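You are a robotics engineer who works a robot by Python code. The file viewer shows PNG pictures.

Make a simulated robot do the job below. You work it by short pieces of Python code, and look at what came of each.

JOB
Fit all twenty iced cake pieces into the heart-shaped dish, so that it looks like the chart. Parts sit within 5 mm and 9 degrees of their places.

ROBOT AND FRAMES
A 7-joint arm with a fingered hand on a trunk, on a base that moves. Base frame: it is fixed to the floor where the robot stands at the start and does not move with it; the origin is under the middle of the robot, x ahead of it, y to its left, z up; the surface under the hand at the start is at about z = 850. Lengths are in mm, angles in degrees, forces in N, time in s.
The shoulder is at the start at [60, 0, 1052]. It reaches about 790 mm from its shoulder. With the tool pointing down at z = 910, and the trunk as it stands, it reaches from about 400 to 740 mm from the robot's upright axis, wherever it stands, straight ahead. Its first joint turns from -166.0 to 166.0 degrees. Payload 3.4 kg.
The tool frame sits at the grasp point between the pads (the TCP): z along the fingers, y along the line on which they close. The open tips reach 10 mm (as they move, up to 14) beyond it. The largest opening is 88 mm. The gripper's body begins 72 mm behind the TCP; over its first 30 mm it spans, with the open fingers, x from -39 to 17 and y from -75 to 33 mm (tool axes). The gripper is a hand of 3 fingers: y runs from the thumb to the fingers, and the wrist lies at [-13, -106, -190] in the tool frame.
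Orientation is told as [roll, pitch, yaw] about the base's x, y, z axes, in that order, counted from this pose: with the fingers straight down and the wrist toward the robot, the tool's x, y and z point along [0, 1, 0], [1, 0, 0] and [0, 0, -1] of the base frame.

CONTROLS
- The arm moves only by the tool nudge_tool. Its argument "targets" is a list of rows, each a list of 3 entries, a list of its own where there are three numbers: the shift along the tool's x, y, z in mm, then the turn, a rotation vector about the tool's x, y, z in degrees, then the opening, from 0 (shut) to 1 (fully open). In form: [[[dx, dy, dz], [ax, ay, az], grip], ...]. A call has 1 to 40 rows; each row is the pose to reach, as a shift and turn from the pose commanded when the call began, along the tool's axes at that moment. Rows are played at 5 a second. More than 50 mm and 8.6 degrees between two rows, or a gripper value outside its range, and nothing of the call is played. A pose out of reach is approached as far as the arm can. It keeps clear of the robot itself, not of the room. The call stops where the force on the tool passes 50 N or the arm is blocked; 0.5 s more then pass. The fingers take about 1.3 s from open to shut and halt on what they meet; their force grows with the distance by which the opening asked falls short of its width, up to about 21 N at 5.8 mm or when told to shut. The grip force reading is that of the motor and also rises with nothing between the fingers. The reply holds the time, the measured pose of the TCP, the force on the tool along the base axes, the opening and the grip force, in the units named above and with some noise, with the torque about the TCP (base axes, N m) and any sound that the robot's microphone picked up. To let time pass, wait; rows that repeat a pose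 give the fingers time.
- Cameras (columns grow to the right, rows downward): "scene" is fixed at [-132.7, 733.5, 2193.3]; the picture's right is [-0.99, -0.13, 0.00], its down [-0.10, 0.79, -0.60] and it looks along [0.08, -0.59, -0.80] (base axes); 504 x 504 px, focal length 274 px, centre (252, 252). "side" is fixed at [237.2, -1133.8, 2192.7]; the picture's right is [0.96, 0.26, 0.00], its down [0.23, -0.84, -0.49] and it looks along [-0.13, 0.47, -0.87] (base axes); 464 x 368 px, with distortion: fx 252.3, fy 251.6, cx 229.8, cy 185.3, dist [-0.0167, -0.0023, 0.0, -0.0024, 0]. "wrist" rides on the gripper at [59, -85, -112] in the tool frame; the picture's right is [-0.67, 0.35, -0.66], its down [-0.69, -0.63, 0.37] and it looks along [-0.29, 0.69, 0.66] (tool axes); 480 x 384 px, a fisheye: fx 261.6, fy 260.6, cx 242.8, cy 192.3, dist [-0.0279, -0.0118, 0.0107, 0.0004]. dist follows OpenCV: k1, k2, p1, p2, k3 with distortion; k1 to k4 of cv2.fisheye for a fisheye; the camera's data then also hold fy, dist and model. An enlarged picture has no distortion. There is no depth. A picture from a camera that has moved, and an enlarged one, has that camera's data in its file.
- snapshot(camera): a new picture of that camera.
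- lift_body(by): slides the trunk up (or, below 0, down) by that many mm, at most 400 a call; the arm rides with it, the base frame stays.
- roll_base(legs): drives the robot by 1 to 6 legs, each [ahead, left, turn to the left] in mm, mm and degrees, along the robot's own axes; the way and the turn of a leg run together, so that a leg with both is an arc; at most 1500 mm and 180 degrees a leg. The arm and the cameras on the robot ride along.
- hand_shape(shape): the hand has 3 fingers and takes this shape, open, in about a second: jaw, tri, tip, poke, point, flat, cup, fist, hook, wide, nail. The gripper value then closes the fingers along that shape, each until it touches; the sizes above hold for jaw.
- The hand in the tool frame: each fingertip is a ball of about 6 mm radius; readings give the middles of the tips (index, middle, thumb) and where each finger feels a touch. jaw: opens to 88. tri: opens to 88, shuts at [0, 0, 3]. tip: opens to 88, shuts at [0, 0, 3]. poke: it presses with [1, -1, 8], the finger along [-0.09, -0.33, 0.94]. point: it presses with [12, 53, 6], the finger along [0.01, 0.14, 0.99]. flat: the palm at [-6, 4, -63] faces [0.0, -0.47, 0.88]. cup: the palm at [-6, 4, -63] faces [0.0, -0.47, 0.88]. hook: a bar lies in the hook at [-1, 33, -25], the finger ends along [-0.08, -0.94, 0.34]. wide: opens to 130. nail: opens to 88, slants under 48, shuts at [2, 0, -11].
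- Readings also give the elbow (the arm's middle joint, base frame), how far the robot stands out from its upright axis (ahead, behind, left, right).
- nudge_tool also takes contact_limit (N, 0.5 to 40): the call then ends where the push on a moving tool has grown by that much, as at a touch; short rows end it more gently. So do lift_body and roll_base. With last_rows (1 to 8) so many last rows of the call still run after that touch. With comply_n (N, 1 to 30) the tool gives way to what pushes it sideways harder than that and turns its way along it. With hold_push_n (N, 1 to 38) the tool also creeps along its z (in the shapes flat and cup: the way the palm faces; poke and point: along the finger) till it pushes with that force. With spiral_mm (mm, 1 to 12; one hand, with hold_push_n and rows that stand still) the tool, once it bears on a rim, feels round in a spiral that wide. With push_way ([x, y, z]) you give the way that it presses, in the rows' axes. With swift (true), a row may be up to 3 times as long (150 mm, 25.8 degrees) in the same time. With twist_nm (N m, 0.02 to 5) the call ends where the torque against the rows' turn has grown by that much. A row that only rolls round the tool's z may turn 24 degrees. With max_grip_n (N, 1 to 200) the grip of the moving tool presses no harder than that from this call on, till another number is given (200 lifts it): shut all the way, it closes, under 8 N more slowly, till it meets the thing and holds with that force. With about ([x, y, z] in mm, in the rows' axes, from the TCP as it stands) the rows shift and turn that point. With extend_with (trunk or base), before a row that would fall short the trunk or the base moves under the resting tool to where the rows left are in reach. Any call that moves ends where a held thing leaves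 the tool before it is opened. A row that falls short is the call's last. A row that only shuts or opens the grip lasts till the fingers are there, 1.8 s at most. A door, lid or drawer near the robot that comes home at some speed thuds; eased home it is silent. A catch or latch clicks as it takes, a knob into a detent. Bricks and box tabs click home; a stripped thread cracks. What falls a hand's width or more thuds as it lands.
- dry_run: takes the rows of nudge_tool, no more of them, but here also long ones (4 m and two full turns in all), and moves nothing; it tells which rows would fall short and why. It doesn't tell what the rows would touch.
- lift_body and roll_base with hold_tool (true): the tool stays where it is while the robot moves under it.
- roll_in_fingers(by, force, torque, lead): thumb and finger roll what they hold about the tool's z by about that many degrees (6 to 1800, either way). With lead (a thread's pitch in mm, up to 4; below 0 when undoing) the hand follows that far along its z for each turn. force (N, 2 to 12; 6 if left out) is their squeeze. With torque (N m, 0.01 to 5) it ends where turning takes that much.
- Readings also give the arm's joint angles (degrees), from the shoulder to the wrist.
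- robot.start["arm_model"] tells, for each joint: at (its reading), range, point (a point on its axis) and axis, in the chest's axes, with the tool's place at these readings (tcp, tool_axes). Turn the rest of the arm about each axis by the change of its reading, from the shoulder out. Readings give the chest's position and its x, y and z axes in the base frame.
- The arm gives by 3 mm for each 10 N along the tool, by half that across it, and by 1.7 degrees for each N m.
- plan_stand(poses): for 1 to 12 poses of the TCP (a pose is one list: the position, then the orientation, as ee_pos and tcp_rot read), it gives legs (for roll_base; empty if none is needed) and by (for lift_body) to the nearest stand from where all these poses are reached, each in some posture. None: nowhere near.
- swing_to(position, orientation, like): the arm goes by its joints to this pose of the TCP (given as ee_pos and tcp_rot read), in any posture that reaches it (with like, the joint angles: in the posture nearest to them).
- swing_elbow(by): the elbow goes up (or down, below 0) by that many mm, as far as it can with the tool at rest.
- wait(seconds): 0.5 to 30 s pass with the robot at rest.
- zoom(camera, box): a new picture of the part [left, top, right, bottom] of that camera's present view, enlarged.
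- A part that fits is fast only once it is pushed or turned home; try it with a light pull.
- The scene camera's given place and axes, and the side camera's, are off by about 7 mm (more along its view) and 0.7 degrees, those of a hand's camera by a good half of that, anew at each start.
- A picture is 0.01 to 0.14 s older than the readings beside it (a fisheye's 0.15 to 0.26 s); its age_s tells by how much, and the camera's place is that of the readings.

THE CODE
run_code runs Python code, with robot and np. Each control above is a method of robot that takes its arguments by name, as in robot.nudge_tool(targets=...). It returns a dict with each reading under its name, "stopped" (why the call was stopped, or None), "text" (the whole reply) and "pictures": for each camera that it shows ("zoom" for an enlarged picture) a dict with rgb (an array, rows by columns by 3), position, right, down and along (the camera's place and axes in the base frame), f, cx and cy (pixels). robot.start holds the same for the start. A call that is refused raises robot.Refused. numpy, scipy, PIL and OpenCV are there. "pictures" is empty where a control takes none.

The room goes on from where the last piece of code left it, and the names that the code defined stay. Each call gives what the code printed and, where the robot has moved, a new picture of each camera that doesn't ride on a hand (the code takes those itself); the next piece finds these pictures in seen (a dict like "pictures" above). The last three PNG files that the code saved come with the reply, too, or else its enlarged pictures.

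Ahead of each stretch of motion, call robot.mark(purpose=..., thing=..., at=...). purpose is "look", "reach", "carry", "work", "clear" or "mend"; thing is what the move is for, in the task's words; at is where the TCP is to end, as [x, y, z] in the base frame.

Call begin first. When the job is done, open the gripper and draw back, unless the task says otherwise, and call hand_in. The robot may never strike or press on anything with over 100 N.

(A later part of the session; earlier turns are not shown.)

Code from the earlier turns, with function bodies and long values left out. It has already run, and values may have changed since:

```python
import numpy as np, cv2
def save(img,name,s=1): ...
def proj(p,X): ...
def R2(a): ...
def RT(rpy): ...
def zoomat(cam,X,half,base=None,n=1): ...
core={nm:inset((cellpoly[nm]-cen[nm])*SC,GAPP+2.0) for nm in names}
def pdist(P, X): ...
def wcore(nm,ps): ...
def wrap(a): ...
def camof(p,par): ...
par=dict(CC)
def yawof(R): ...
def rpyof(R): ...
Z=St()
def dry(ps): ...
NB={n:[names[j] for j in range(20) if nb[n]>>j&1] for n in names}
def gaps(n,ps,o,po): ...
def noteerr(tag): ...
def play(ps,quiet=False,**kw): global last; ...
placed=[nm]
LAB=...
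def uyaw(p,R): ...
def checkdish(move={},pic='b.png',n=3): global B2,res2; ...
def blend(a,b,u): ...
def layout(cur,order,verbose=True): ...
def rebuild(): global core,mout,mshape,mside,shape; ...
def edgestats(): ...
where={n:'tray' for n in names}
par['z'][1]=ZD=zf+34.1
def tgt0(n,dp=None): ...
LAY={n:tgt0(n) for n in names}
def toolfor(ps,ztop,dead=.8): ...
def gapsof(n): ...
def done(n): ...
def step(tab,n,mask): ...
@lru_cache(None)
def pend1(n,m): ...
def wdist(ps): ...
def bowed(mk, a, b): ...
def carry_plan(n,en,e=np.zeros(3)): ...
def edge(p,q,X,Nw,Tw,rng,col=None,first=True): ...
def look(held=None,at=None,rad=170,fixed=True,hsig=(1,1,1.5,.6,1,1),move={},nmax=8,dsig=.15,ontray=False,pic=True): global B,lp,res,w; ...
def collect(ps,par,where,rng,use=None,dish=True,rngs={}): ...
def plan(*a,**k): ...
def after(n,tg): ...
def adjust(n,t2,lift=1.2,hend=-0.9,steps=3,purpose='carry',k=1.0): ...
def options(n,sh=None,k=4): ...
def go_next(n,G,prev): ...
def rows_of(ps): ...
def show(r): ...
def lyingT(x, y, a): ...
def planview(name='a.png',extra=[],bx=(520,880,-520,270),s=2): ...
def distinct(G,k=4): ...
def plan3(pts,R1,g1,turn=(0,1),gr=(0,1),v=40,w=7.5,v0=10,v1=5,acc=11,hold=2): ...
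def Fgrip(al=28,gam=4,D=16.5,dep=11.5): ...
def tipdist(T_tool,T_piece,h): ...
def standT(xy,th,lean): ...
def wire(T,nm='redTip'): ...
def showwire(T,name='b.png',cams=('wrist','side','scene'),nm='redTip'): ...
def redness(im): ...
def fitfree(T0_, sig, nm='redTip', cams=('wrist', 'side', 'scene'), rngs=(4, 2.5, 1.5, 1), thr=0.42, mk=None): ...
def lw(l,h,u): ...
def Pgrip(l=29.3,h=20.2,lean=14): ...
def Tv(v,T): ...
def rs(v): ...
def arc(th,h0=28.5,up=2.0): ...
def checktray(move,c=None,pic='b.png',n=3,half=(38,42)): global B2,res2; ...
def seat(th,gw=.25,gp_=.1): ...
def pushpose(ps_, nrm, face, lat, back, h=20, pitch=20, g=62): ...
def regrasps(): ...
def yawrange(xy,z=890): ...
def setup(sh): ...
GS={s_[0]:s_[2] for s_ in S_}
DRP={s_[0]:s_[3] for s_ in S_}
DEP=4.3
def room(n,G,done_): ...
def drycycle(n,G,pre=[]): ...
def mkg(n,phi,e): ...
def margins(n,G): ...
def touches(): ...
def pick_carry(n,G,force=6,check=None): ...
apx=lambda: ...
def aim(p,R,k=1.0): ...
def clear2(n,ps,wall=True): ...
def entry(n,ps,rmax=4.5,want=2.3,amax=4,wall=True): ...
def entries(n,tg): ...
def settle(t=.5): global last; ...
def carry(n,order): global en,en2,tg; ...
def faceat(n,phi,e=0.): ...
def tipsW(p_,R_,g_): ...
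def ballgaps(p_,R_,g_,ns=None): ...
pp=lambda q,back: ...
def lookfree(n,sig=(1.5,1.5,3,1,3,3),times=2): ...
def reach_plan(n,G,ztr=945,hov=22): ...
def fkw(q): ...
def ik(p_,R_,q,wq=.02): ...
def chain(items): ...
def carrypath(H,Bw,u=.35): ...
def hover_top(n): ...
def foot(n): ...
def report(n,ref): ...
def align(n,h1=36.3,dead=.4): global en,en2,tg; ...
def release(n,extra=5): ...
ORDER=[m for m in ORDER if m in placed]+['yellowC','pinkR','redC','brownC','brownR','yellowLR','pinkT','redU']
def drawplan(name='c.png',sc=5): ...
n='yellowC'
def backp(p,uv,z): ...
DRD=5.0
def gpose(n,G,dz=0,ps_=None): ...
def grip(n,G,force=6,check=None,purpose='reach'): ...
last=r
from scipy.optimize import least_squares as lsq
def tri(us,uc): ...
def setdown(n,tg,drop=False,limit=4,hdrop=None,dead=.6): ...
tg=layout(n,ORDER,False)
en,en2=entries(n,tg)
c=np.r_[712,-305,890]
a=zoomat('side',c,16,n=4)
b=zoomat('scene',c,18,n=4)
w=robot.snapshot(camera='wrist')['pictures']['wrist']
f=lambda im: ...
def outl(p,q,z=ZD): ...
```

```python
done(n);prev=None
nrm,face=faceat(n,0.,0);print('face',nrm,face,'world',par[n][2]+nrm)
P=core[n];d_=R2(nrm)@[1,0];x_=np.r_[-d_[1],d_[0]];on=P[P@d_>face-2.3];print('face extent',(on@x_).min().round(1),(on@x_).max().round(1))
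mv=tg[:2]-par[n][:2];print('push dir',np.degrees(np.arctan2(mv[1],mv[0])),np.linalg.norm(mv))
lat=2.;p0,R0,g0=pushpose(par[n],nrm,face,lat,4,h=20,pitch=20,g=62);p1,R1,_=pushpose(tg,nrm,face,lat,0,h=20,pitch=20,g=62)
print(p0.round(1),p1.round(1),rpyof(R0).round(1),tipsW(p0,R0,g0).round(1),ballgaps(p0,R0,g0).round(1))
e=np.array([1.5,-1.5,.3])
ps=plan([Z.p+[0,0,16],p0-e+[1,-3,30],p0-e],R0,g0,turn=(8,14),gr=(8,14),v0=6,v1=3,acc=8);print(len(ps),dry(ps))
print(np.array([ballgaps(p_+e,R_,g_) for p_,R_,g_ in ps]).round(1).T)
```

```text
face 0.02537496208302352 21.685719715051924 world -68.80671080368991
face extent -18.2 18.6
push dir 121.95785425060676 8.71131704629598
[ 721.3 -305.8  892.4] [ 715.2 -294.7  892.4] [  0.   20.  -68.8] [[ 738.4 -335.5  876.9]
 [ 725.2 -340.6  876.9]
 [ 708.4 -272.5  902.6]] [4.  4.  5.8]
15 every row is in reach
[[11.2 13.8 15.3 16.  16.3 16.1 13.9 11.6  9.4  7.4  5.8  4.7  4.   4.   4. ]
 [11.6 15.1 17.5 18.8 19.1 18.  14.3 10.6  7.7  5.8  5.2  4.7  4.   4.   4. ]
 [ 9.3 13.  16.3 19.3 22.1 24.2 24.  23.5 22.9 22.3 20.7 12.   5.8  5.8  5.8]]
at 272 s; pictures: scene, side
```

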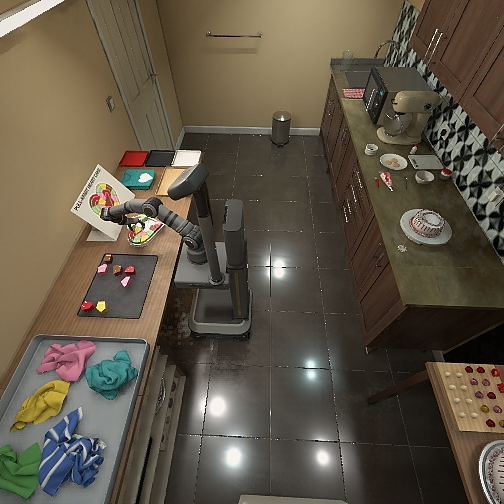

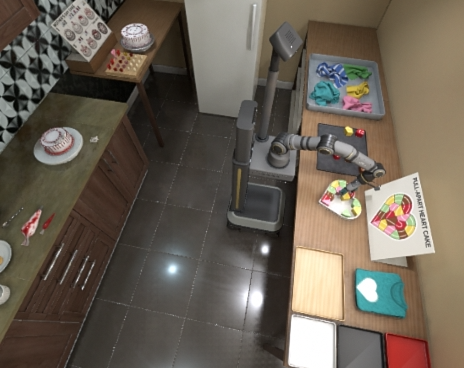

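```python
lat=-.5;p0,R0,g0=pushpose(par[n],nrm,face,lat,4,h=20,pitch=20,g=62);p1,R1,_=pushpose(tg,nrm,face,lat,0,h=20,pitch=20,g=62)
ps=plan([Z.p+[0,0,16],p0-e+[1,-2,32],p0-e+[0,0,20]],R0,g0,turn=(8,5),gr=(8,5),v0=6,v1=3,acc=8);print(len(ps),dry(ps))
print(np.array([ballgaps(p_+e,R_,g_) for p_,R_,g_ in ps]).round(1).T)
robot.mark(purpose='mend',thing=LAB[n],at=p1.round().tolist())
r=play(ps);look(move={n:(.4,.4,1)},at=np.r_[722,-320,890]);noteerr('push');print(Z.tp-(p0+[0,0,20]),tipsW(Z.tp,Z.tR,g0).round(1))
```

```text
14 every row is in reach
[[11.2 12.9 13.7 14.  14.  14.1 14.5 15.  15.4 13.1 10.   5.7  5.7  5.7]
 [11.6 14.3 16.1 17.2 17.5 17.1 16.3 15.3 14.8 12.6  9.9  5.7  5.7  5.7]
 [ 9.2 12.  14.6 17.2 19.9 22.8 25.8 28.8 31.6 31.8 30.9 25.8 25.8 25.8]]
{'time': 275.6, 'ee_pos': [717.2, -306.5, 911.5], 'wrist_force': [0.1, -0.1, 0.8], 'opening': 62.4, 'finger_force': 0.0, 'fingertips': [[4.7, 37.0, 4.7], [-8.9, 36.4, 4.3], [-0.2, -36.7, 2.4]], 'joint angles': [49.5, 30.7, 36.8, 97.6, -40.4, 53.8, 78.8], 'elbow': [412.9, -263.5, 1259.5]} ['mean force: [0.3, -0.03, -0.31]', 'trunk travel left (down, up): [-524.0, 66.0]']
tool [ 718.4  -306.92  912.36] [  0.3   20.03 -68.7 ] -cmd [ 0.89 -1.68  0.28] [0.3  0.03 0.11] -ee [ 1.2 -0.4  0.9] -cam [-1.5 -0.8  0.4] sd [0.16 0.14 0.07] dish [0.02 0.05 0.  ] 168/168 182/183 208/208
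   yellowC [ 718.81 -308.94  -68.53] chg [0.33 0.31 0.31] sd [0.08 0.09 0.26] 91/93 74/90 54/77
[-0.60807816 -0.18187303 -0.01843099] [[ 735.5 -336.6  896.9]
 [ 722.3 -341.7  896.8]
 [ 705.4 -273.6  922.6]]
at 276 s; pictures: scene, side, a.png
```

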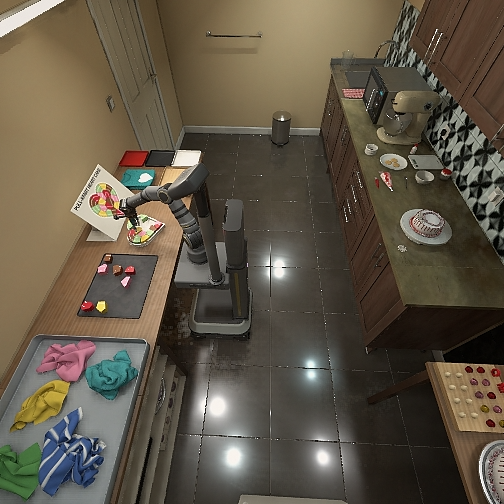

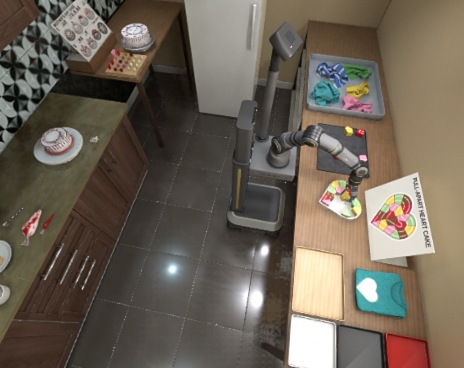

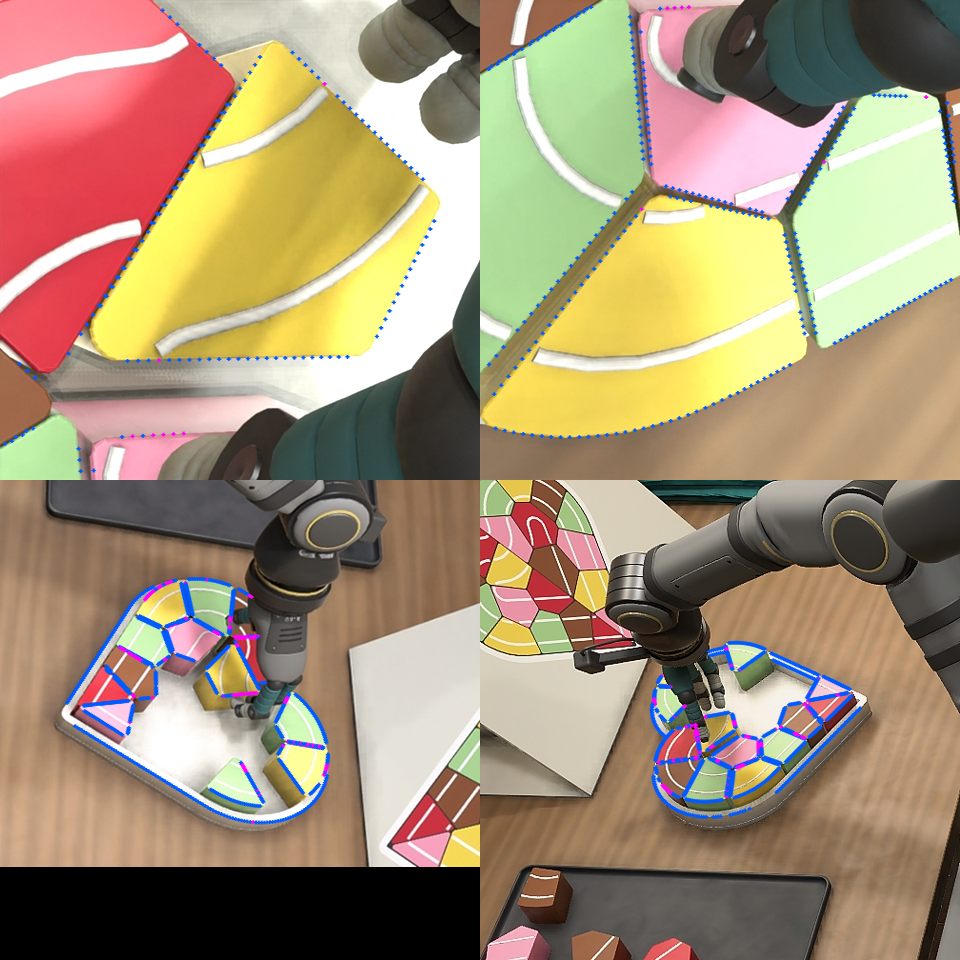

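```python
e=Z.tp-Z.p;p0,R0,g0=pushpose(par[n],nrm,face,lat,3.5,h=20,pitch=20,g=62);p1,R1,_=pushpose(tg,nrm,face,lat,-.2,h=20,pitch=20,g=62)
ps=[(p0-e+[0,0,h],R0,g0) for h in (15,10,5,1.5)]+[(p0+(p1-p0)*u-e,R0,g0) for u in (.12,.32,.52,.72,.88,1,1,1)]
print(dry(ps))
r=play(ps,contact_limit=3)
par[n]=tg.copy();look(move={n:(1.5,1.5,3),**{o:(.4,.4,.8) for o in NB[n] if o in placed}},at=np.r_[715,-305,890]);noteerr('push')
print('off target',(par[n][:2]-tg[:2]).round(2),wrap(par[n][2]-tg[2]).round(2),gapsof(n),(par[n]-tgt0(n)).round(1))
```

```text
every row is in reach
{'time': 278.9, 'ee_pos': [711.2, -295.0, 893.7], 'wrist_force': [-0.4, -0.8, 0.2], 'opening': 62.4, 'finger_force': 0.1, 'fingertips': [[4.7, 37.0, 4.7], [-8.9, 36.4, 4.3], [-0.2, -36.7, 2.4]], 'joint angles': [49.3, 31.5, 37.5, 101.1, -43.6, 51.1, 82.9], 'elbow': [413.0, -260.9, 1258.2]} ['mean force: [-0.03, -0.28, 0.24]', 'trunk travel left (down, up): [-524.0, 66.0]']
tool [ 713.13 -295.46  893.62] [  0.29  19.99 -68.17] -cmd [ 1.19 -1.71  1.52] [ 0.29 -0.01  0.33] -ee [ 1.9 -0.5 -0.1] -cam [-0.6 -1.   1.5] sd [0.15 0.15 0.07] dish [0.05 0.01 0.01] 114/114 184/184 206/206
   brownTL [ 733.61 -241.5   -67.61] chg [0.1  0.15 0.02] sd [0.1  0.09 0.2 ] 126/134 6/17 60/77
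   redT [ 747.89 -282.1   -67.96] chg [ 0.23 -0.02  0.33] sd [0.08 0.09 0.21] 166/166 4/8 51/71
   greenL [ 696.15 -235.76  -67.61] chg [ 0.04 -0.19 -0.04] sd [0.08 0.1  0.22] 123/132 79/90 86/102
   yellowC [ 714.63 -302.22  -69.41] chg [ 0.76 -0.36 -0.91] sd [0.09 0.09 0.26] 128/130 56/87 35/59
   pinkCL [ 680.16 -281.15  -68.54] chg [-0.17 -0.05 -0.13] sd [0.1  0.11 0.47] 46/47 51/60 49/74
off target [ 0.76 -0.36] -0.91 {'brownTL': 0.73, 'redT': 0.06, 'greenL': 1.08, 'pinkCL': 2.58} [ 1.1  0.2 -2.6]
at 279 s; pictures: scene, side, a.png
```

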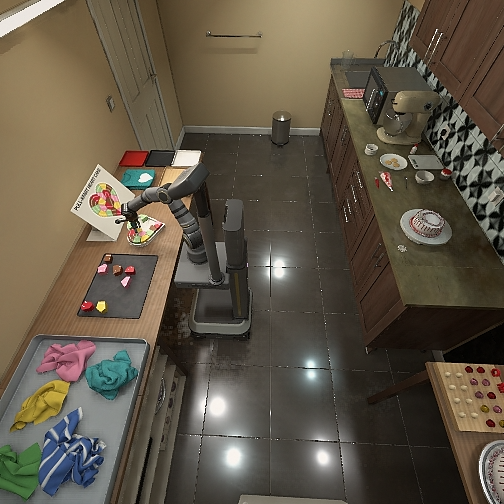

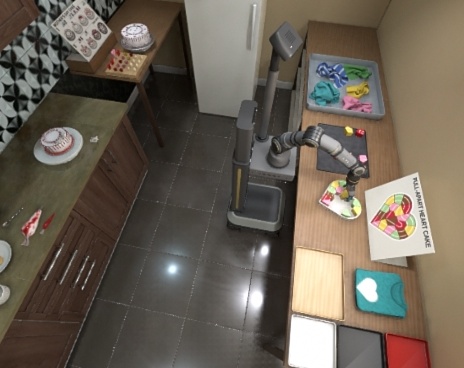

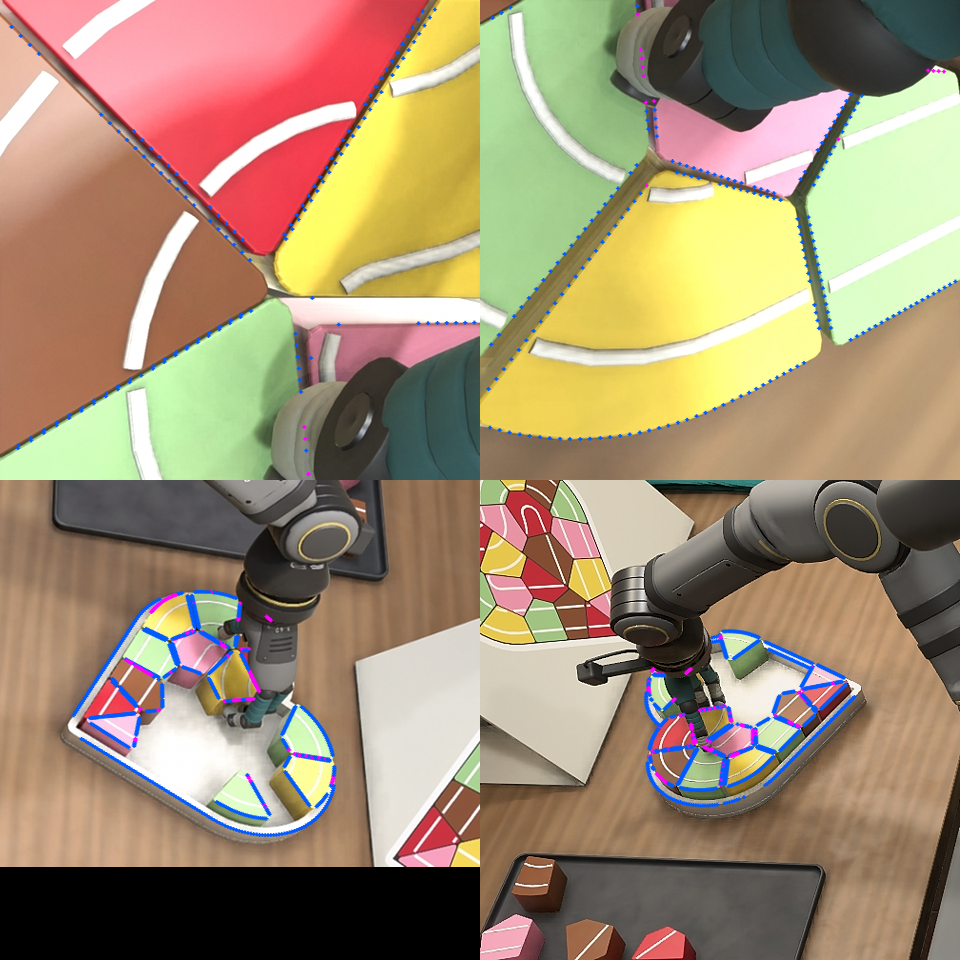

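```python
layout('pinkT',ORDER)
sv=par[n].copy();par[n]=sv+np.r_[.9*np.array([-.5,.866]),0];print(gapsof(n));layout('pinkT',ORDER);par[n]=sv
print({o:round(float(gaps('pinkT',LAY['pinkT'],o,par[o] if o in placed else LAY[o]).min()),2) for o in NB['pinkT']})
layout('pinkR',ORDER)
```

```text
target pinkT [ 743.84 -330.45  -66.43] off nominal [ 0.54 -0.29  0.35] {'redT': 1.57, 'yellowC': 0.38, 'brownC': 1.24, 'greenT': 0.65, 'wall': 0.96} max off 1.0
  least gap at insertion: {'pinkR': -0.1, 'redC': 1.1, 'brownC': 0.8, 'brownR': 0.4, 'yellowLR': 0.5, 'pinkT': 0.4, 'redU': 0.8}
{'brownTL': 0.14, 'redT': 0.1, 'greenL': 0.18, 'pinkCL': 1.78}
target pinkT [ 743.49 -329.93  -67.24] off nominal [ 0.19  0.24 -0.46] {'redT': 1.33, 'yellowC': 0.68, 'brownC': 1.43, 'greenT': 0.79, 'wall': 0.85} max off 1.3
  least gap at insertion: {'pinkR': -0.1, 'redC': 1.0, 'brownC': 0.7, 'brownR': 0.5, 'yellowLR': 0.5, 'pinkT': 0.7, 'redU': 0.9}
{'redT': 1.33, 'yellowC': -0.22, 'brownC': 1.43, 'greenT': 0.79, 'redU': 0.94}
target pinkR [ 694.69 -403.4   -65.6 ] off nominal [-0.03 -0.81  1.18] {'greenR': 0.16, 'wall': -0.08} max off 1.0
  least gap at insertion: {'pinkR': -0.1, 'redC': 1.1, 'brownC': 0.8, 'brownR': 0.4, 'yellowLR': 0.5, 'pinkT': 0.4, 'redU': 0.8}
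at 279 s; pictures: none, as the robot has not moved
```

```python
dv=np.r_[1.0*np.array([-.5,.866]),0]
r=play([(Z.p+dv*u,Z.R,Z.g) for u in (.6,1,1)],contact_limit=3)
par[n]=par[n]+.8*dv;look(move={n:(.7,.7,1.5),**{o:(.4,.4,.8) for o in NB[n] if o in placed}},at=np.r_[715,-305,890]);noteerr('push')
print('off target',(par[n][:2]-tg[:2]).round(2),wrap(par[n][2]-tg[2]).round(2),gapsof(n),(par[n]-tgt0(n)).round(1))
m='pinkR';print(drycycle(m,GS[m]));ps=reach_plan(m,GS[m]);print(len(ps),np.array([ballgaps(p_,R_,g_) for p_,R_,g_ in ps[:6]]).round(1).T)
```

```text
{'time': 279.6, 'ee_pos': [711.1, -294.9, 893.6], 'wrist_force': [0.1, -0.2, 0.0], 'opening': 62.4, 'finger_force': 0.1, 'fingertips': [[4.7, 37.0, 4.7], [-8.9, 36.4, 4.3], [-0.2, -36.7, 2.4]], 'joint angles': [49.3, 31.5, 37.5, 101.1, -43.6, 51.0, 83.0], 'elbow': [413.0, -260.9, 1258.2]} ['trunk travel left (down, up): [-524.0, 66.0]']
tool [ 712.86 -294.47  892.5 ] [  0.3   20.01 -68.17] -cmd [ 1.41 -1.58  0.41] [0.3  0.01 0.33] -ee [ 1.8  0.4 -1.1] -cam [-0.7 -0.1  0.6] sd [0.15 0.15 0.07] dish [0.01 0.01 0.  ] 110/110 184/184 205/205
   brownTL [ 733.69 -241.48  -67.65] chg [ 0.08  0.02 -0.05] sd [0.09 0.09 0.19] 123/141 4/17 55/77
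   redT [ 747.93 -282.16  -67.98] chg [ 0.04 -0.06 -0.02] sd [0.08 0.1  0.21] 160/160 5/8 54/71
   greenL [ 696.15 -235.68  -67.57] chg [0.   0.09 0.04] sd [0.08 0.1  0.2 ] 135/143 75/91 89/102
   yellowC [ 714.35 -301.4   -69.24] chg [0.12 0.12 0.17] sd [0.1  0.09 0.28] 104/108 51/87 40/58
   pinkCL [ 680.17 -281.16  -68.64] chg [ 0.01 -0.01 -0.1 ] sd [0.11 0.11 0.44] 44/44 51/60 49/74
off target [0.48 0.46] -0.75 {'brownTL': 0.12, 'redT': 0.03, 'greenL': 0.27, 'pinkCL': 1.96} [ 0.8  1.  -2.5]
every row is in reach
15 [[ 1.3 13.8 32.1 39.2 42.  58.5]
 [ 1.5 13.8 32.2 39.3 41.7 51.6]
 [16.7 37.5 56.2 60.7 72.3 99.7]]
at 280 s; pictures: scene, side, a.png
```

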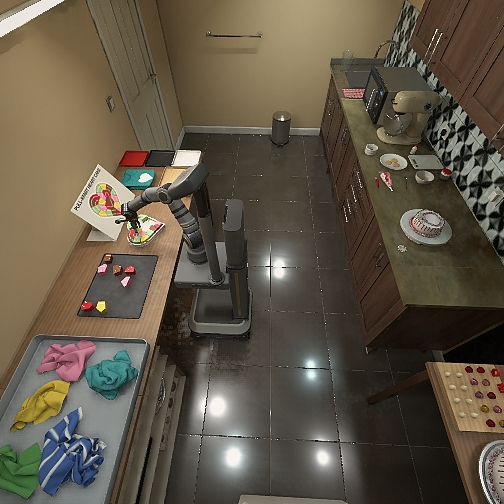

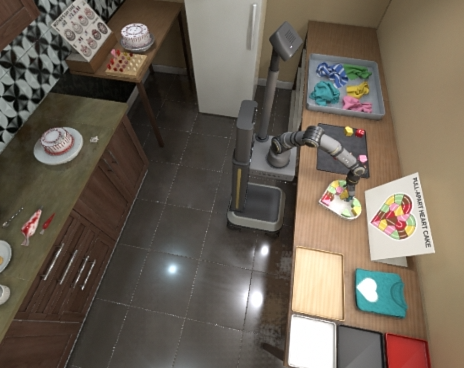

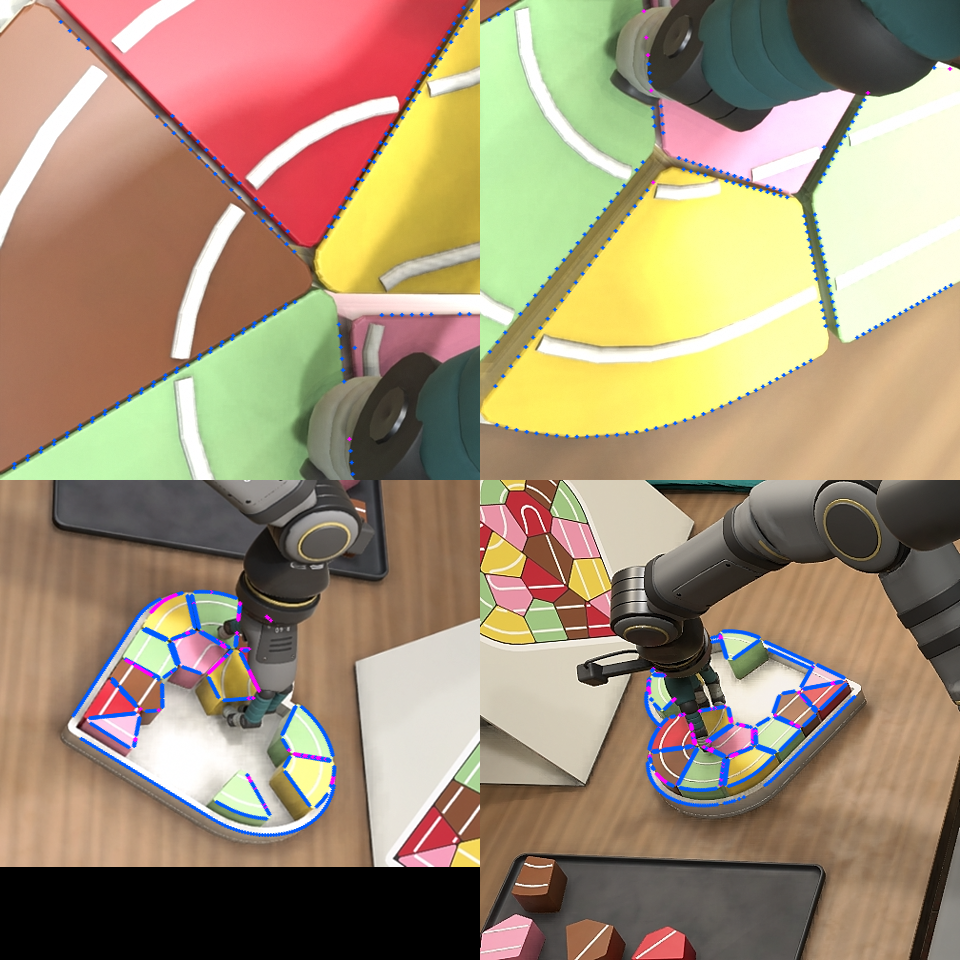

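```python
def carry_plan(n,en,e=np.zeros(3)):
    hp,hR=toolfor(en,hover_top(n));hR=RT([0,0,yawof(hR)]);hp=hp-e;zt=max(Z.p[2]+62,hp[2]+28)
    a,b=np.r_[Z.p[:2],Z.p[2]+62],np.r_[hp[:2],zt+6]
    return bowed(lambda m:plan([a]+m+[b,hp],hR,0.0,dyaw=uyaw(hp,hR)-uyaw(Z.p,Z.R),turn=(42,18),v0=3,v1=3,acc=6),a,b)
n='pinkR';G=GS[n]
ok=go_next(n,G,None);print(ok)
checkdish({'yellowC':(.5,.5,1),'greenR':(.4,.4,1),'pinkTip':(.4,.4,1),'redT':(.3,.3,.8),'pinkCL':(.3,.3,.8)})
```

```text
{'time': 283.4, 'ee_pos': [807.5, -11.8, 906.6], 'wrist_force': [0.7, -0.3, 0.3], 'opening': 62.0, 'finger_force': 0.0, 'fingertips': [[5.6, 36.0, 4.0], [-9.1, 36.1, 4.0], [-0.2, -36.7, 2.4]], 'joint angles': [-8.1, 59.4, 31.9, 53.7, -62.4, 88.7, 116.8], 'elbow': [514.7, -97.2, 1156.0]} ['mean force: [-0.08, 0.26, -0.11]', 'trunk travel left (down, up): [-524.0, 66.0]']
tool [809.23  -9.93 906.74] [  0.11   0.03 -71.98] -cmd [1.03 0.03 0.18] [0.11 0.03 0.19] -ee [1.7 1.9 0.1] -cam [-0.1  0.7 -0.5] sd [0.28 0.29 0.21] dish [ 0.04 -0.05 -0.02] 0/0 25/25 45/45
   pinkR [813.91  -6.45 153.78] chg [-0.13  0.04 -0.06] sd [0.12 0.13 0.25] 185/187 67/83 53/59
True
dish [-0.02  0.   -0.  ]
   greenR [ 728.08 -422.91  -64.46] chg [-0.02 -0.05 -0.03] sd [0.16 0.15 0.46] 135 91% clear 0.17 off [-0.3 -0.1  2.3]
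   pinkTip [ 614.35 -382.2   -68.03] chg [ 0.04 -0.1  -0.05] sd [0.15 0.13 0.43] 128 90% clear -0.55 off [-0.6  0.7 -1.2]
   redT [ 747.75 -282.37  -67.87] chg [-0.18 -0.21  0.12] sd [0.16 0.18 0.53] 79 68% clear -0.31 off [ 0.3  0.4 -1.1]
   pinkCL [ 680.33 -281.33  -68.54] chg [ 0.16 -0.17  0.1 ] sd [0.19 0.17 0.67] 51 100% clear 0.67 off [-0.5  0.8 -1.7]
   yellowC [ 714.66 -301.53  -68.8 ] chg [ 0.31 -0.13  0.44] sd [0.14 0.17 0.47] 102 87% clear -0.31 off [ 1.  1. -2.]
at 283 s; pictures: scene, side, a.png, b.png
```

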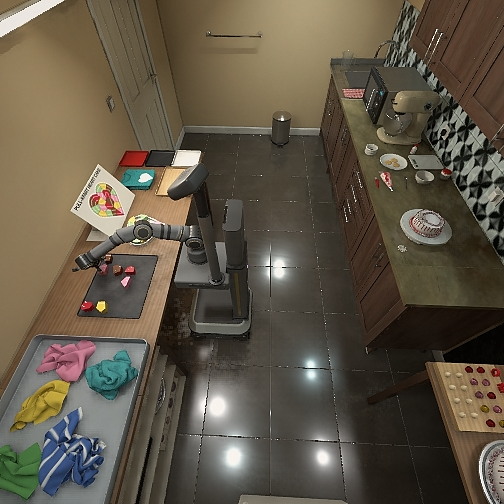

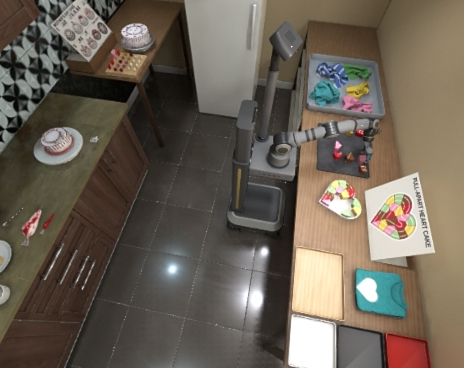

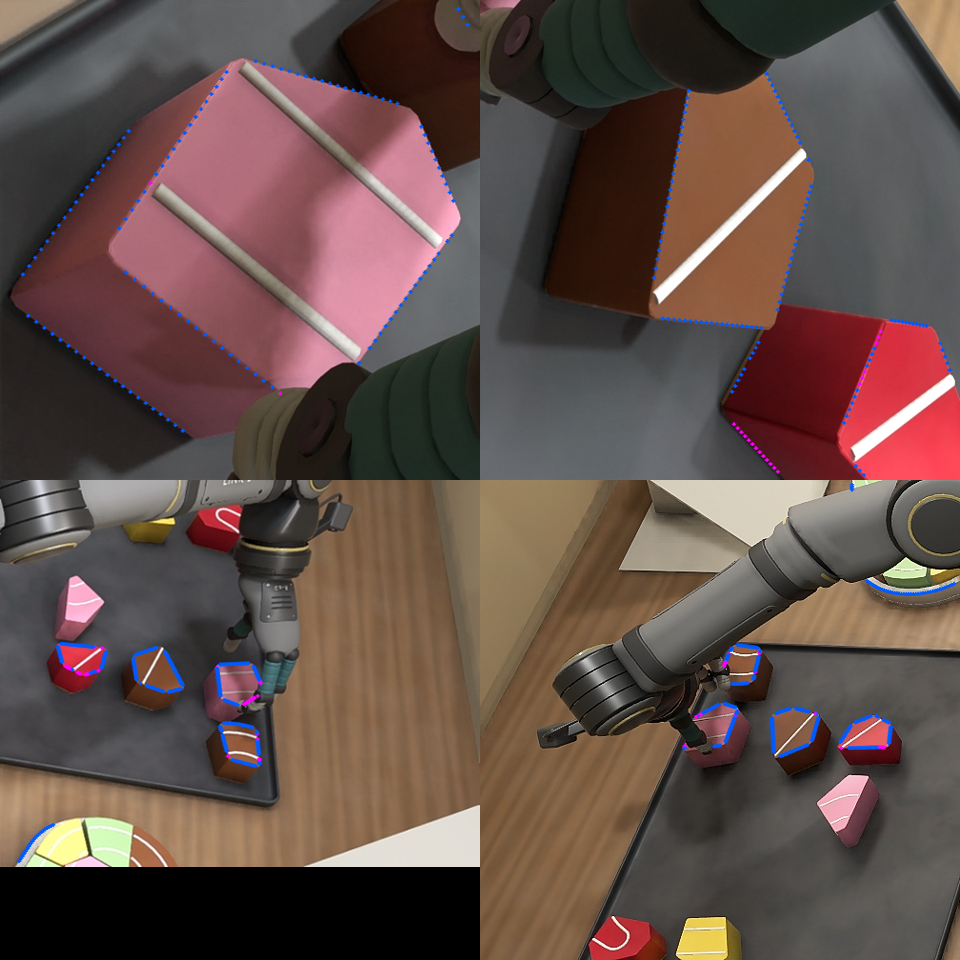

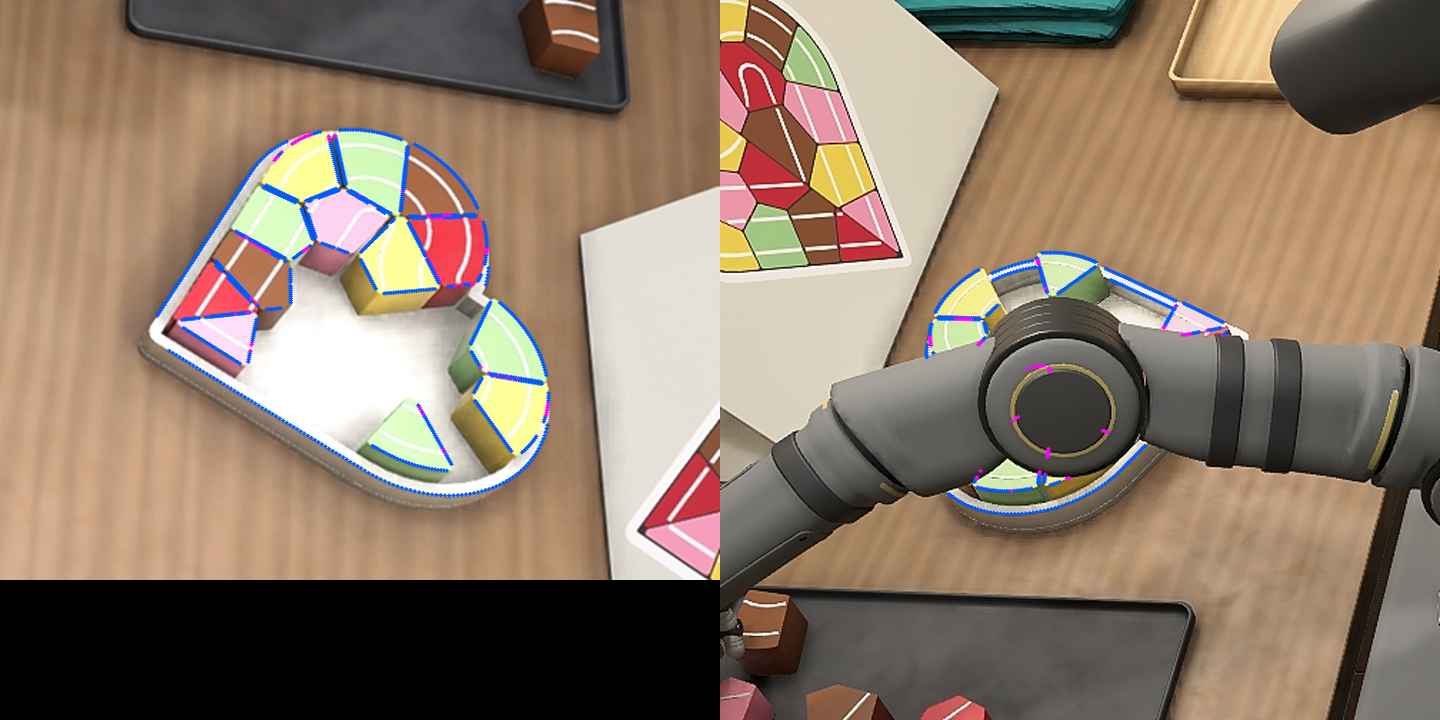

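```python
gp,gR=gpose(n,G);F=tipsW(gp,gR,(G[4]+10)/88)
for t in (0,6,12,18,24): print(t,(pdist(wcore('brownR',par['brownR']),(F[:2]+t*gR[:,1])[:,:2])-8).round(1))
a=zoomat('side',np.r_[815,-35,900],14,n=3);b=zoomat('scene',np.r_[815,-35,900],16,n=3)
save(np.hstack([np.pad(f(a['rgb']),((0,760-f(a['rgb']).shape[0]),(0,0),(0,0))),f(b['rgb'])]),'a.png')
```

```text
0 [10.3  6.3]
6 [4.7 0.4]
12 [-0.8 -5.5]
18 [ -6.2 -11.3]
24 [ -5.7 -17.1]
at 283 s; pictures: a.png
```

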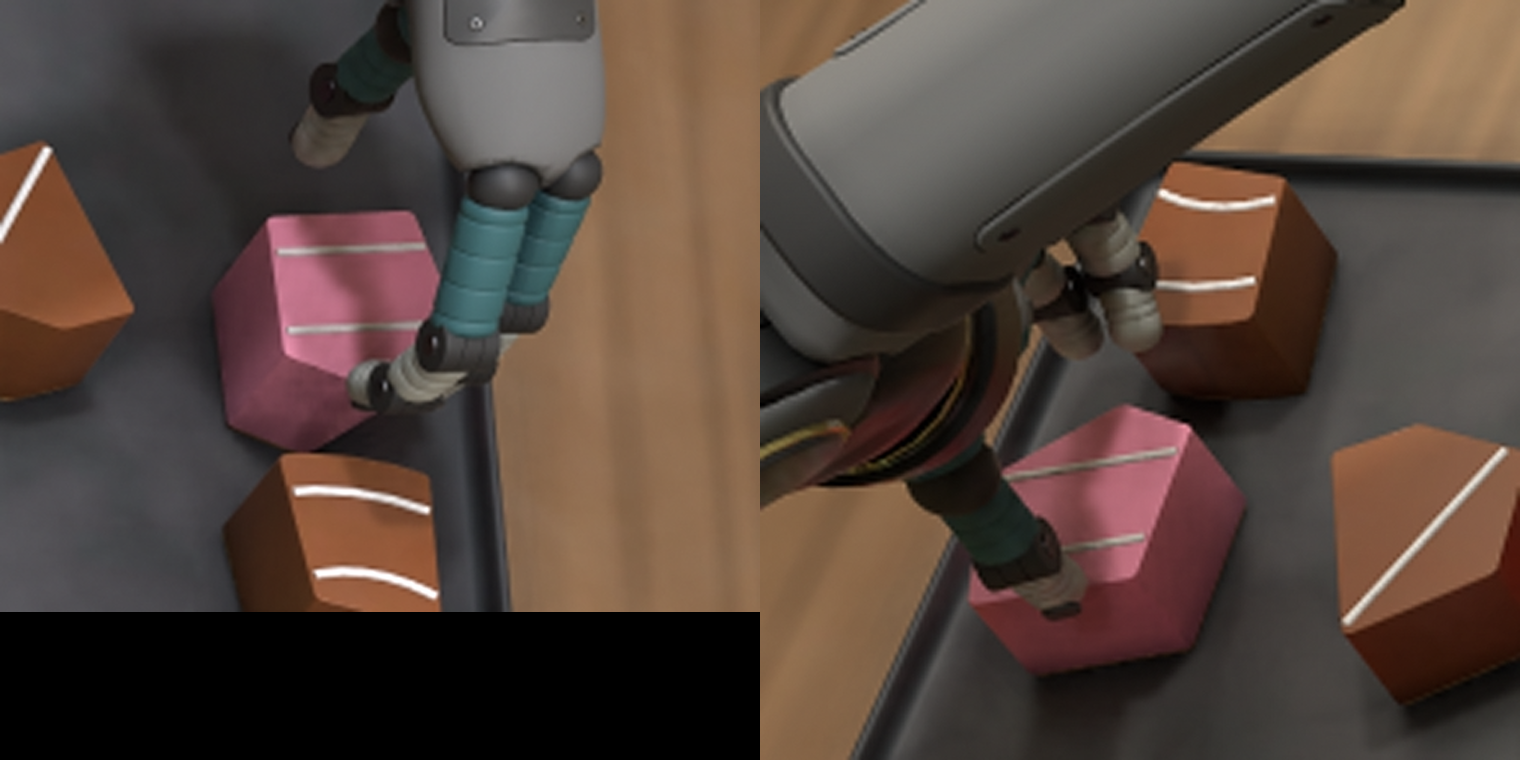

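```python
sa=a['rgb'].shape[1]/760;sb=b['rgb'].shape[1]/760
def tri2(us,uc):
    fn=lambda X:np.r_[proj(camof(a,par),X)-np.array(us)*sa,proj(camof(b,par),X)-(np.array(uc)-[760,0])*sb];o=lsq(fn,[815,-40,900.]);return (Z.tR.T@(o.x-Z.tp)).round(1),np.abs(o.fun).max().round(1)
print('tip',tri2((370,386),(1138,328)),'dip',tri2((392,388),(1127,275)))
ims=[]
for p in (a,b):
    q=camof(p,par);im=f(p['rgb']).copy();s=760/p['rgb'].shape[1]
    for X in [[-9,36,3.5],[5.4,36,3.5],[0,-36.7,2.4]]:
        cv2.circle(im,tuple(np.int32(proj(q,Z.tp+Z.tR@X)*s)),4,(0,0,255),-1)
    for ang,col in ((30,(255,0,0)),(45,(0,255,0)),(60,(255,255,0))):
        for L in (10,20,30):
            cv2.circle(im,tuple(np.int32(proj(q,Z.tp+Z.tR@[-9,36+L*np.sin(np.radians(ang)),3.5-L*np.cos(np.radians(ang))])*s)),3,col,-1)
    ims.append(np.pad(im,((0,760-im.shape[0]),(0,0),(0,0))))
save(np.hstack(ims),'a.png')
```

```text
tip (array([-10.3,  37.4,   2.9]), np.float64(0.3)) dip (array([-11.7,  45.2,  -7.8]), np.float64(1.7))
at 283 s; pictures: a.png
```

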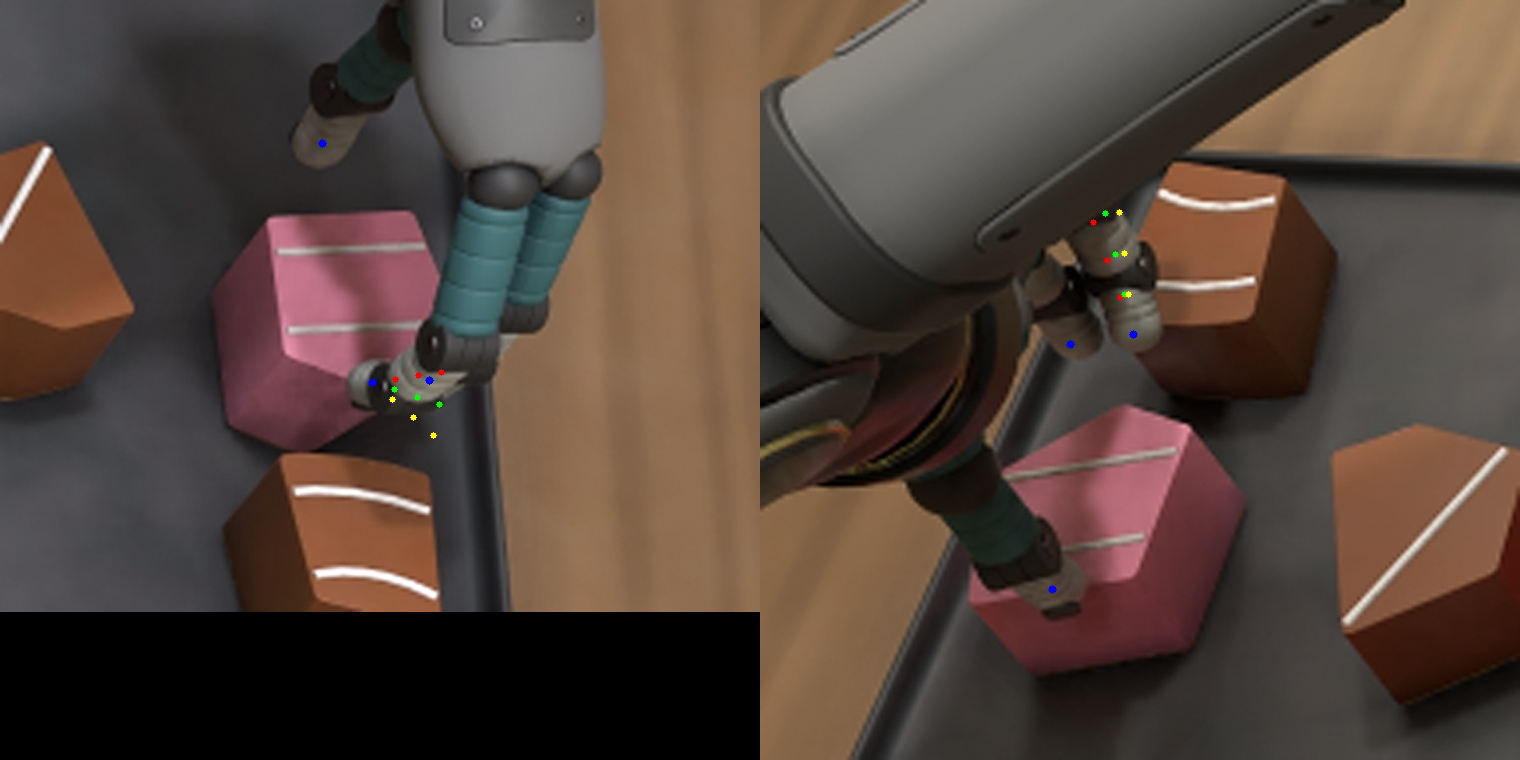

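```python
def grip(n,G,force=6,check=None,purpose='reach',gend=None):
    gp,gR=aim(*gpose(n,G));H=Z.p[2]-gp[2];ps=[]
    for k,(u,f_) in enumerate(((.7,.25),(1,.55),(1,.8),(1,.95),(1,1))+(((1,1),) if check else ())):
        p_,R_=blend((Z.p,Z.R),(gp,gR),u);p_[2]=Z.p[2]-H*f_;ps.append((p_,R_,Z.g if gend is None or k<2 else gend/88))
    robot.mark(purpose=purpose,thing=LAB[n],at=gp.round().tolist())
    r=play(ps,quiet=True,contact_limit=4)
    if r['stopped']: show(r);return False
    if check:
        look(move={n:(.4,.4,1)});g0,R0=gpose(n,G);dv=R0.T@(g0-Z.tp);print('  before closing, off (tool axes)',dv.round(2))
        if abs(dv[0])>check: play([(Z.p+R0@[dv[0],dv[1],0],Z.R,Z.g)],quiet=True)
    r=play([(Z.p,Z.R,0.0)],max_grip_n=force)
    look(n,ontray=True);print('  err',noteerr('grasp')[0].round(2),'in hand',Z.inhand[:3,3].round(1),'planned',np.round([-G[2],-G[3],-(DRD if DRP[n] else DEP)],1),'turn',wrap(yawof(Z.tR)-par[n][2]-G[1]).round(1))
    return True
def gripok(n,G):
    ih=Z.inhand[:3,3];print('  touches',touches(),'width',round(last['opening']+4.2-G[4],1))
    return touches()==3 and abs(ih[0]+G[2])<1.8 and abs(ih[1]+G[3])<2.5 and abs(last['opening']+4.2-G[4])<2.5 and -7<ih[2]<-3.3 and abs(wrap(yawof(Z.tR)-par[n][2]-G[1]))<4
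ok=grip(n,G,check=1.1,gend=G[4]+6) and gripok(n,G);print(ok)
```

```text
tool [809.44 -10.76 885.42] [  0.09  -0.03 -71.95] -cmd [ 1.02 -0.71  0.61] [ 0.16 -0.01  0.39] -ee [ 0.8  0.7 -0.4] -cam [-0.2  0.1 -0.3] sd [0.2  0.2  0.17] dish [ 0.   -0.03 -0.01] 35/35 25/25 43/45
   pinkR [813.94  -6.38 153.8 ] chg [0.03 0.07 0.02] sd [0.13 0.12 0.25] 192/195 62/71 52/57
  before closing, off (tool axes) [ 0.72 -0.73  0.86]
{'time': 286.3, 'ee_pos': [808.7, -11.9, 885.3], 'wrist_force': [-0.3, -0.3, 0.4], 'opening': 44.6, 'finger_force': 5.7, 'fingertips': [[5.3, 29.0, 3.2], [-9.3, 28.5, 2.6], [-0.1, -28.8, 2.2]], 'joint angles': [-8.5, 61.5, 30.9, 54.0, -62.7, 86.7, 118.2], 'elbow': [518.6, -95.0, 1147.2]} ['mean force: [0.15, -0.13, 0.17]', 'touch: [[3.1, 25.6, 2.7], [-6.7, 25.9, 3.2], [0.4, -25.1, 2.3]]', 'trunk travel left (down, up): [-524.0, 66.0]']
tool [809.67 -11.09 884.7 ] [  0.08  -0.   -71.97] -cmd [ 1.26 -1.05 -0.11] [0.15 0.02 0.36] -ee [ 1.   0.8 -0.6] -cam [-0.1  0.2 -0.5] sd [0.21 0.2  0.18] dish [-0.02 -0.   -0.  ] 35/35 25/25 43/44
   pinkR [814.68  -8.04 154.31 888.79   0.07   0.26] chg [ 0.75 -1.65  0.51 -0.07  0.07  0.26] sd [0.13 0.14 0.27 0.13 0.22 0.24] 198/200 52/65 42/61
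  err [ 1.26 -1.05 -0.11] in hand [ 5.7 -1.4 -4.1] planned [ 4.9 -1.2 -4.3] turn -0.3
  touches 3 width -1.3
True
at 286 s; pictures: scene, side, a.png
```

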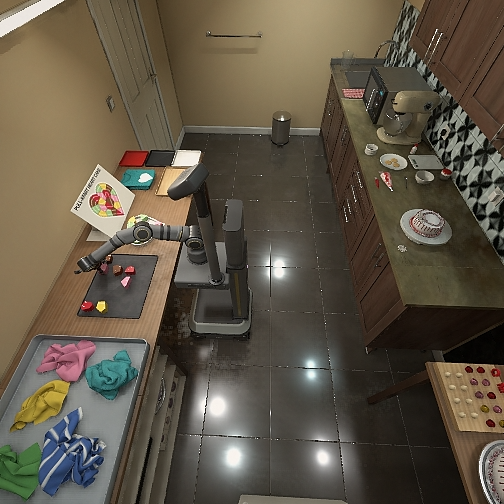

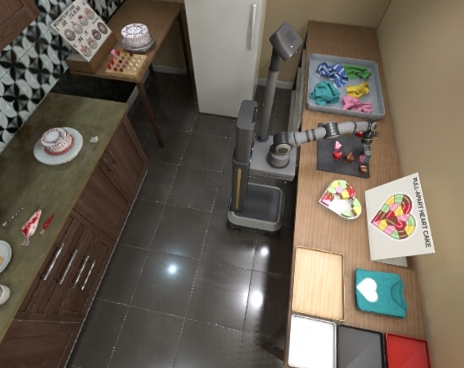

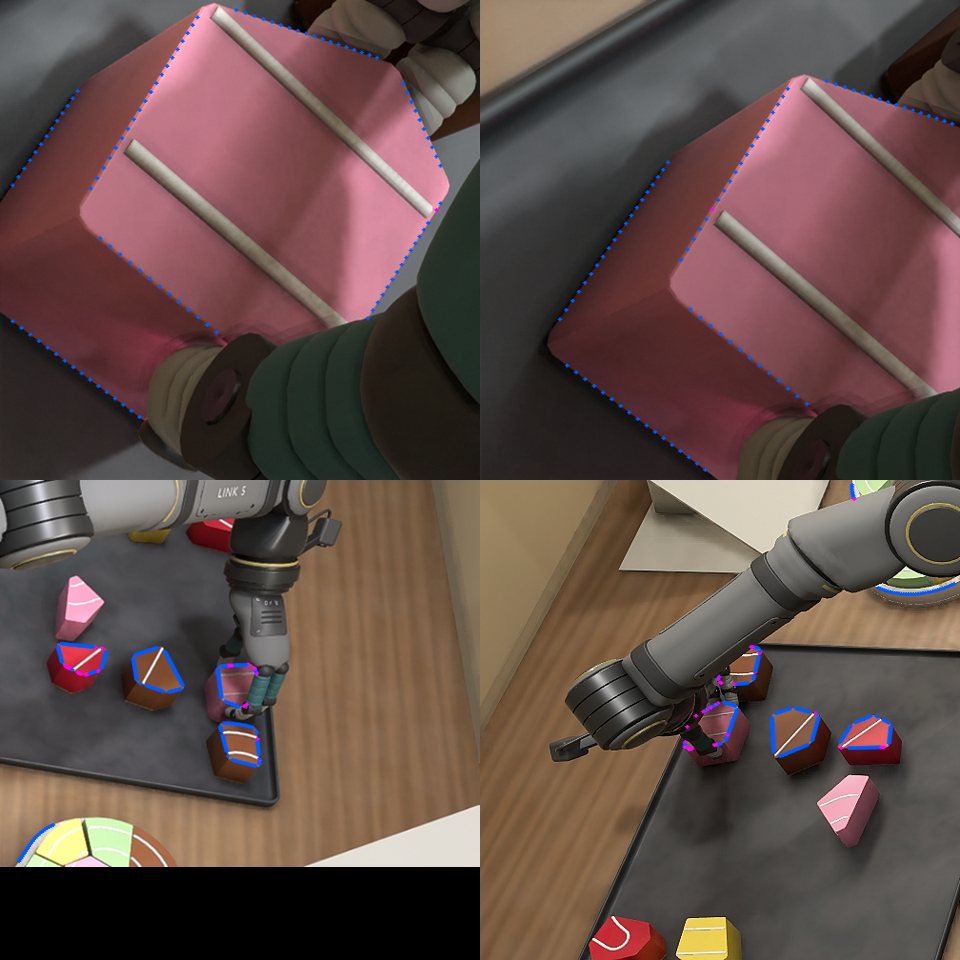

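```python
HOV=5
ok=carry(n,ORDER)
if ok: report(n,en)
```

```text
target pinkR [ 694.68 -403.46  -65.52] off nominal [-0.04 -0.72  1.3 ] {'greenR': 0.16, 'wall': -0.04} max off 1.2
  least gap at insertion: {'pinkR': -0.0, 'redC': 1.1, 'brownC': 0.7, 'brownR': 0.5, 'yellowLR': 0.6, 'pinkT': 0.7, 'redU': 0.9}
  entry [-0.99  2.6  -0.  ] clear 2.39 then [-0.99  2.6  -0.  ] clear 2.31
{'time': 292.5, 'ee_pos': [698.4, -400.6, 925.0], 'wrist_force': [0.3, 0.5, -0.6], 'opening': 44.1, 'finger_force': 5.3, 'fingertips': [[4.9, 27.6, 3.8], [-9.8, 27.3, 3.7], [-0.2, -30.0, 2.5]], 'joint angles': [82.0, 77.3, 84.7, 65.8, -39.7, 84.5, -81.8], 'elbow': [372.2, -407.3, 1104.5]} ['mean force: [0.03, 0.11, -0.33]', 'touch: [[3.0, 25.0, 4.2], [-8.0, 23.4, 3.4], [-0.2, -25.8, 3.7]]', 'trunk travel left (down, up): [-524.0, 66.0]']
tool [ 700.44 -403.45  925.85] [ 0.1  -0.11 68.2 ] -cmd [ 2.27 -2.56 -0.98] [ 0.1  -0.11  0.  ] -ee [ 2.  -2.9  0.8] -cam [ 1.6 -2.4 -0.2] sd [0.18 0.16 0.1 ] dish [0.04 0.04 0.05] 171/171 159/159 194/196
  held pinkR [ 694.91 -402.36  -66.1   928.92   -0.69   -0.39] slip [ 0.28  0.24 -0.58 -1.02 -0.57 -0.22] sd [0.11 0.08 0.24 0.14 0.24 0.24] 243/243 0/0 71/82
   greenR [ 728.11 -422.78  -64.34] chg [0.03 0.13 0.11] sd [0.19 0.11 0.35] 46/58 31/38 0/0
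  off entry [ 1.22 -1.51] -0.58 height 38.1 depth -3.1
  foot off [ 1.45 -1.9 ] -0.58 height 38.1 tilt [-0.7 -0.4] foot gaps {'greenR': -0.14, 'wall': 0.84}
at 292 s; pictures: scene, side, a.png
```

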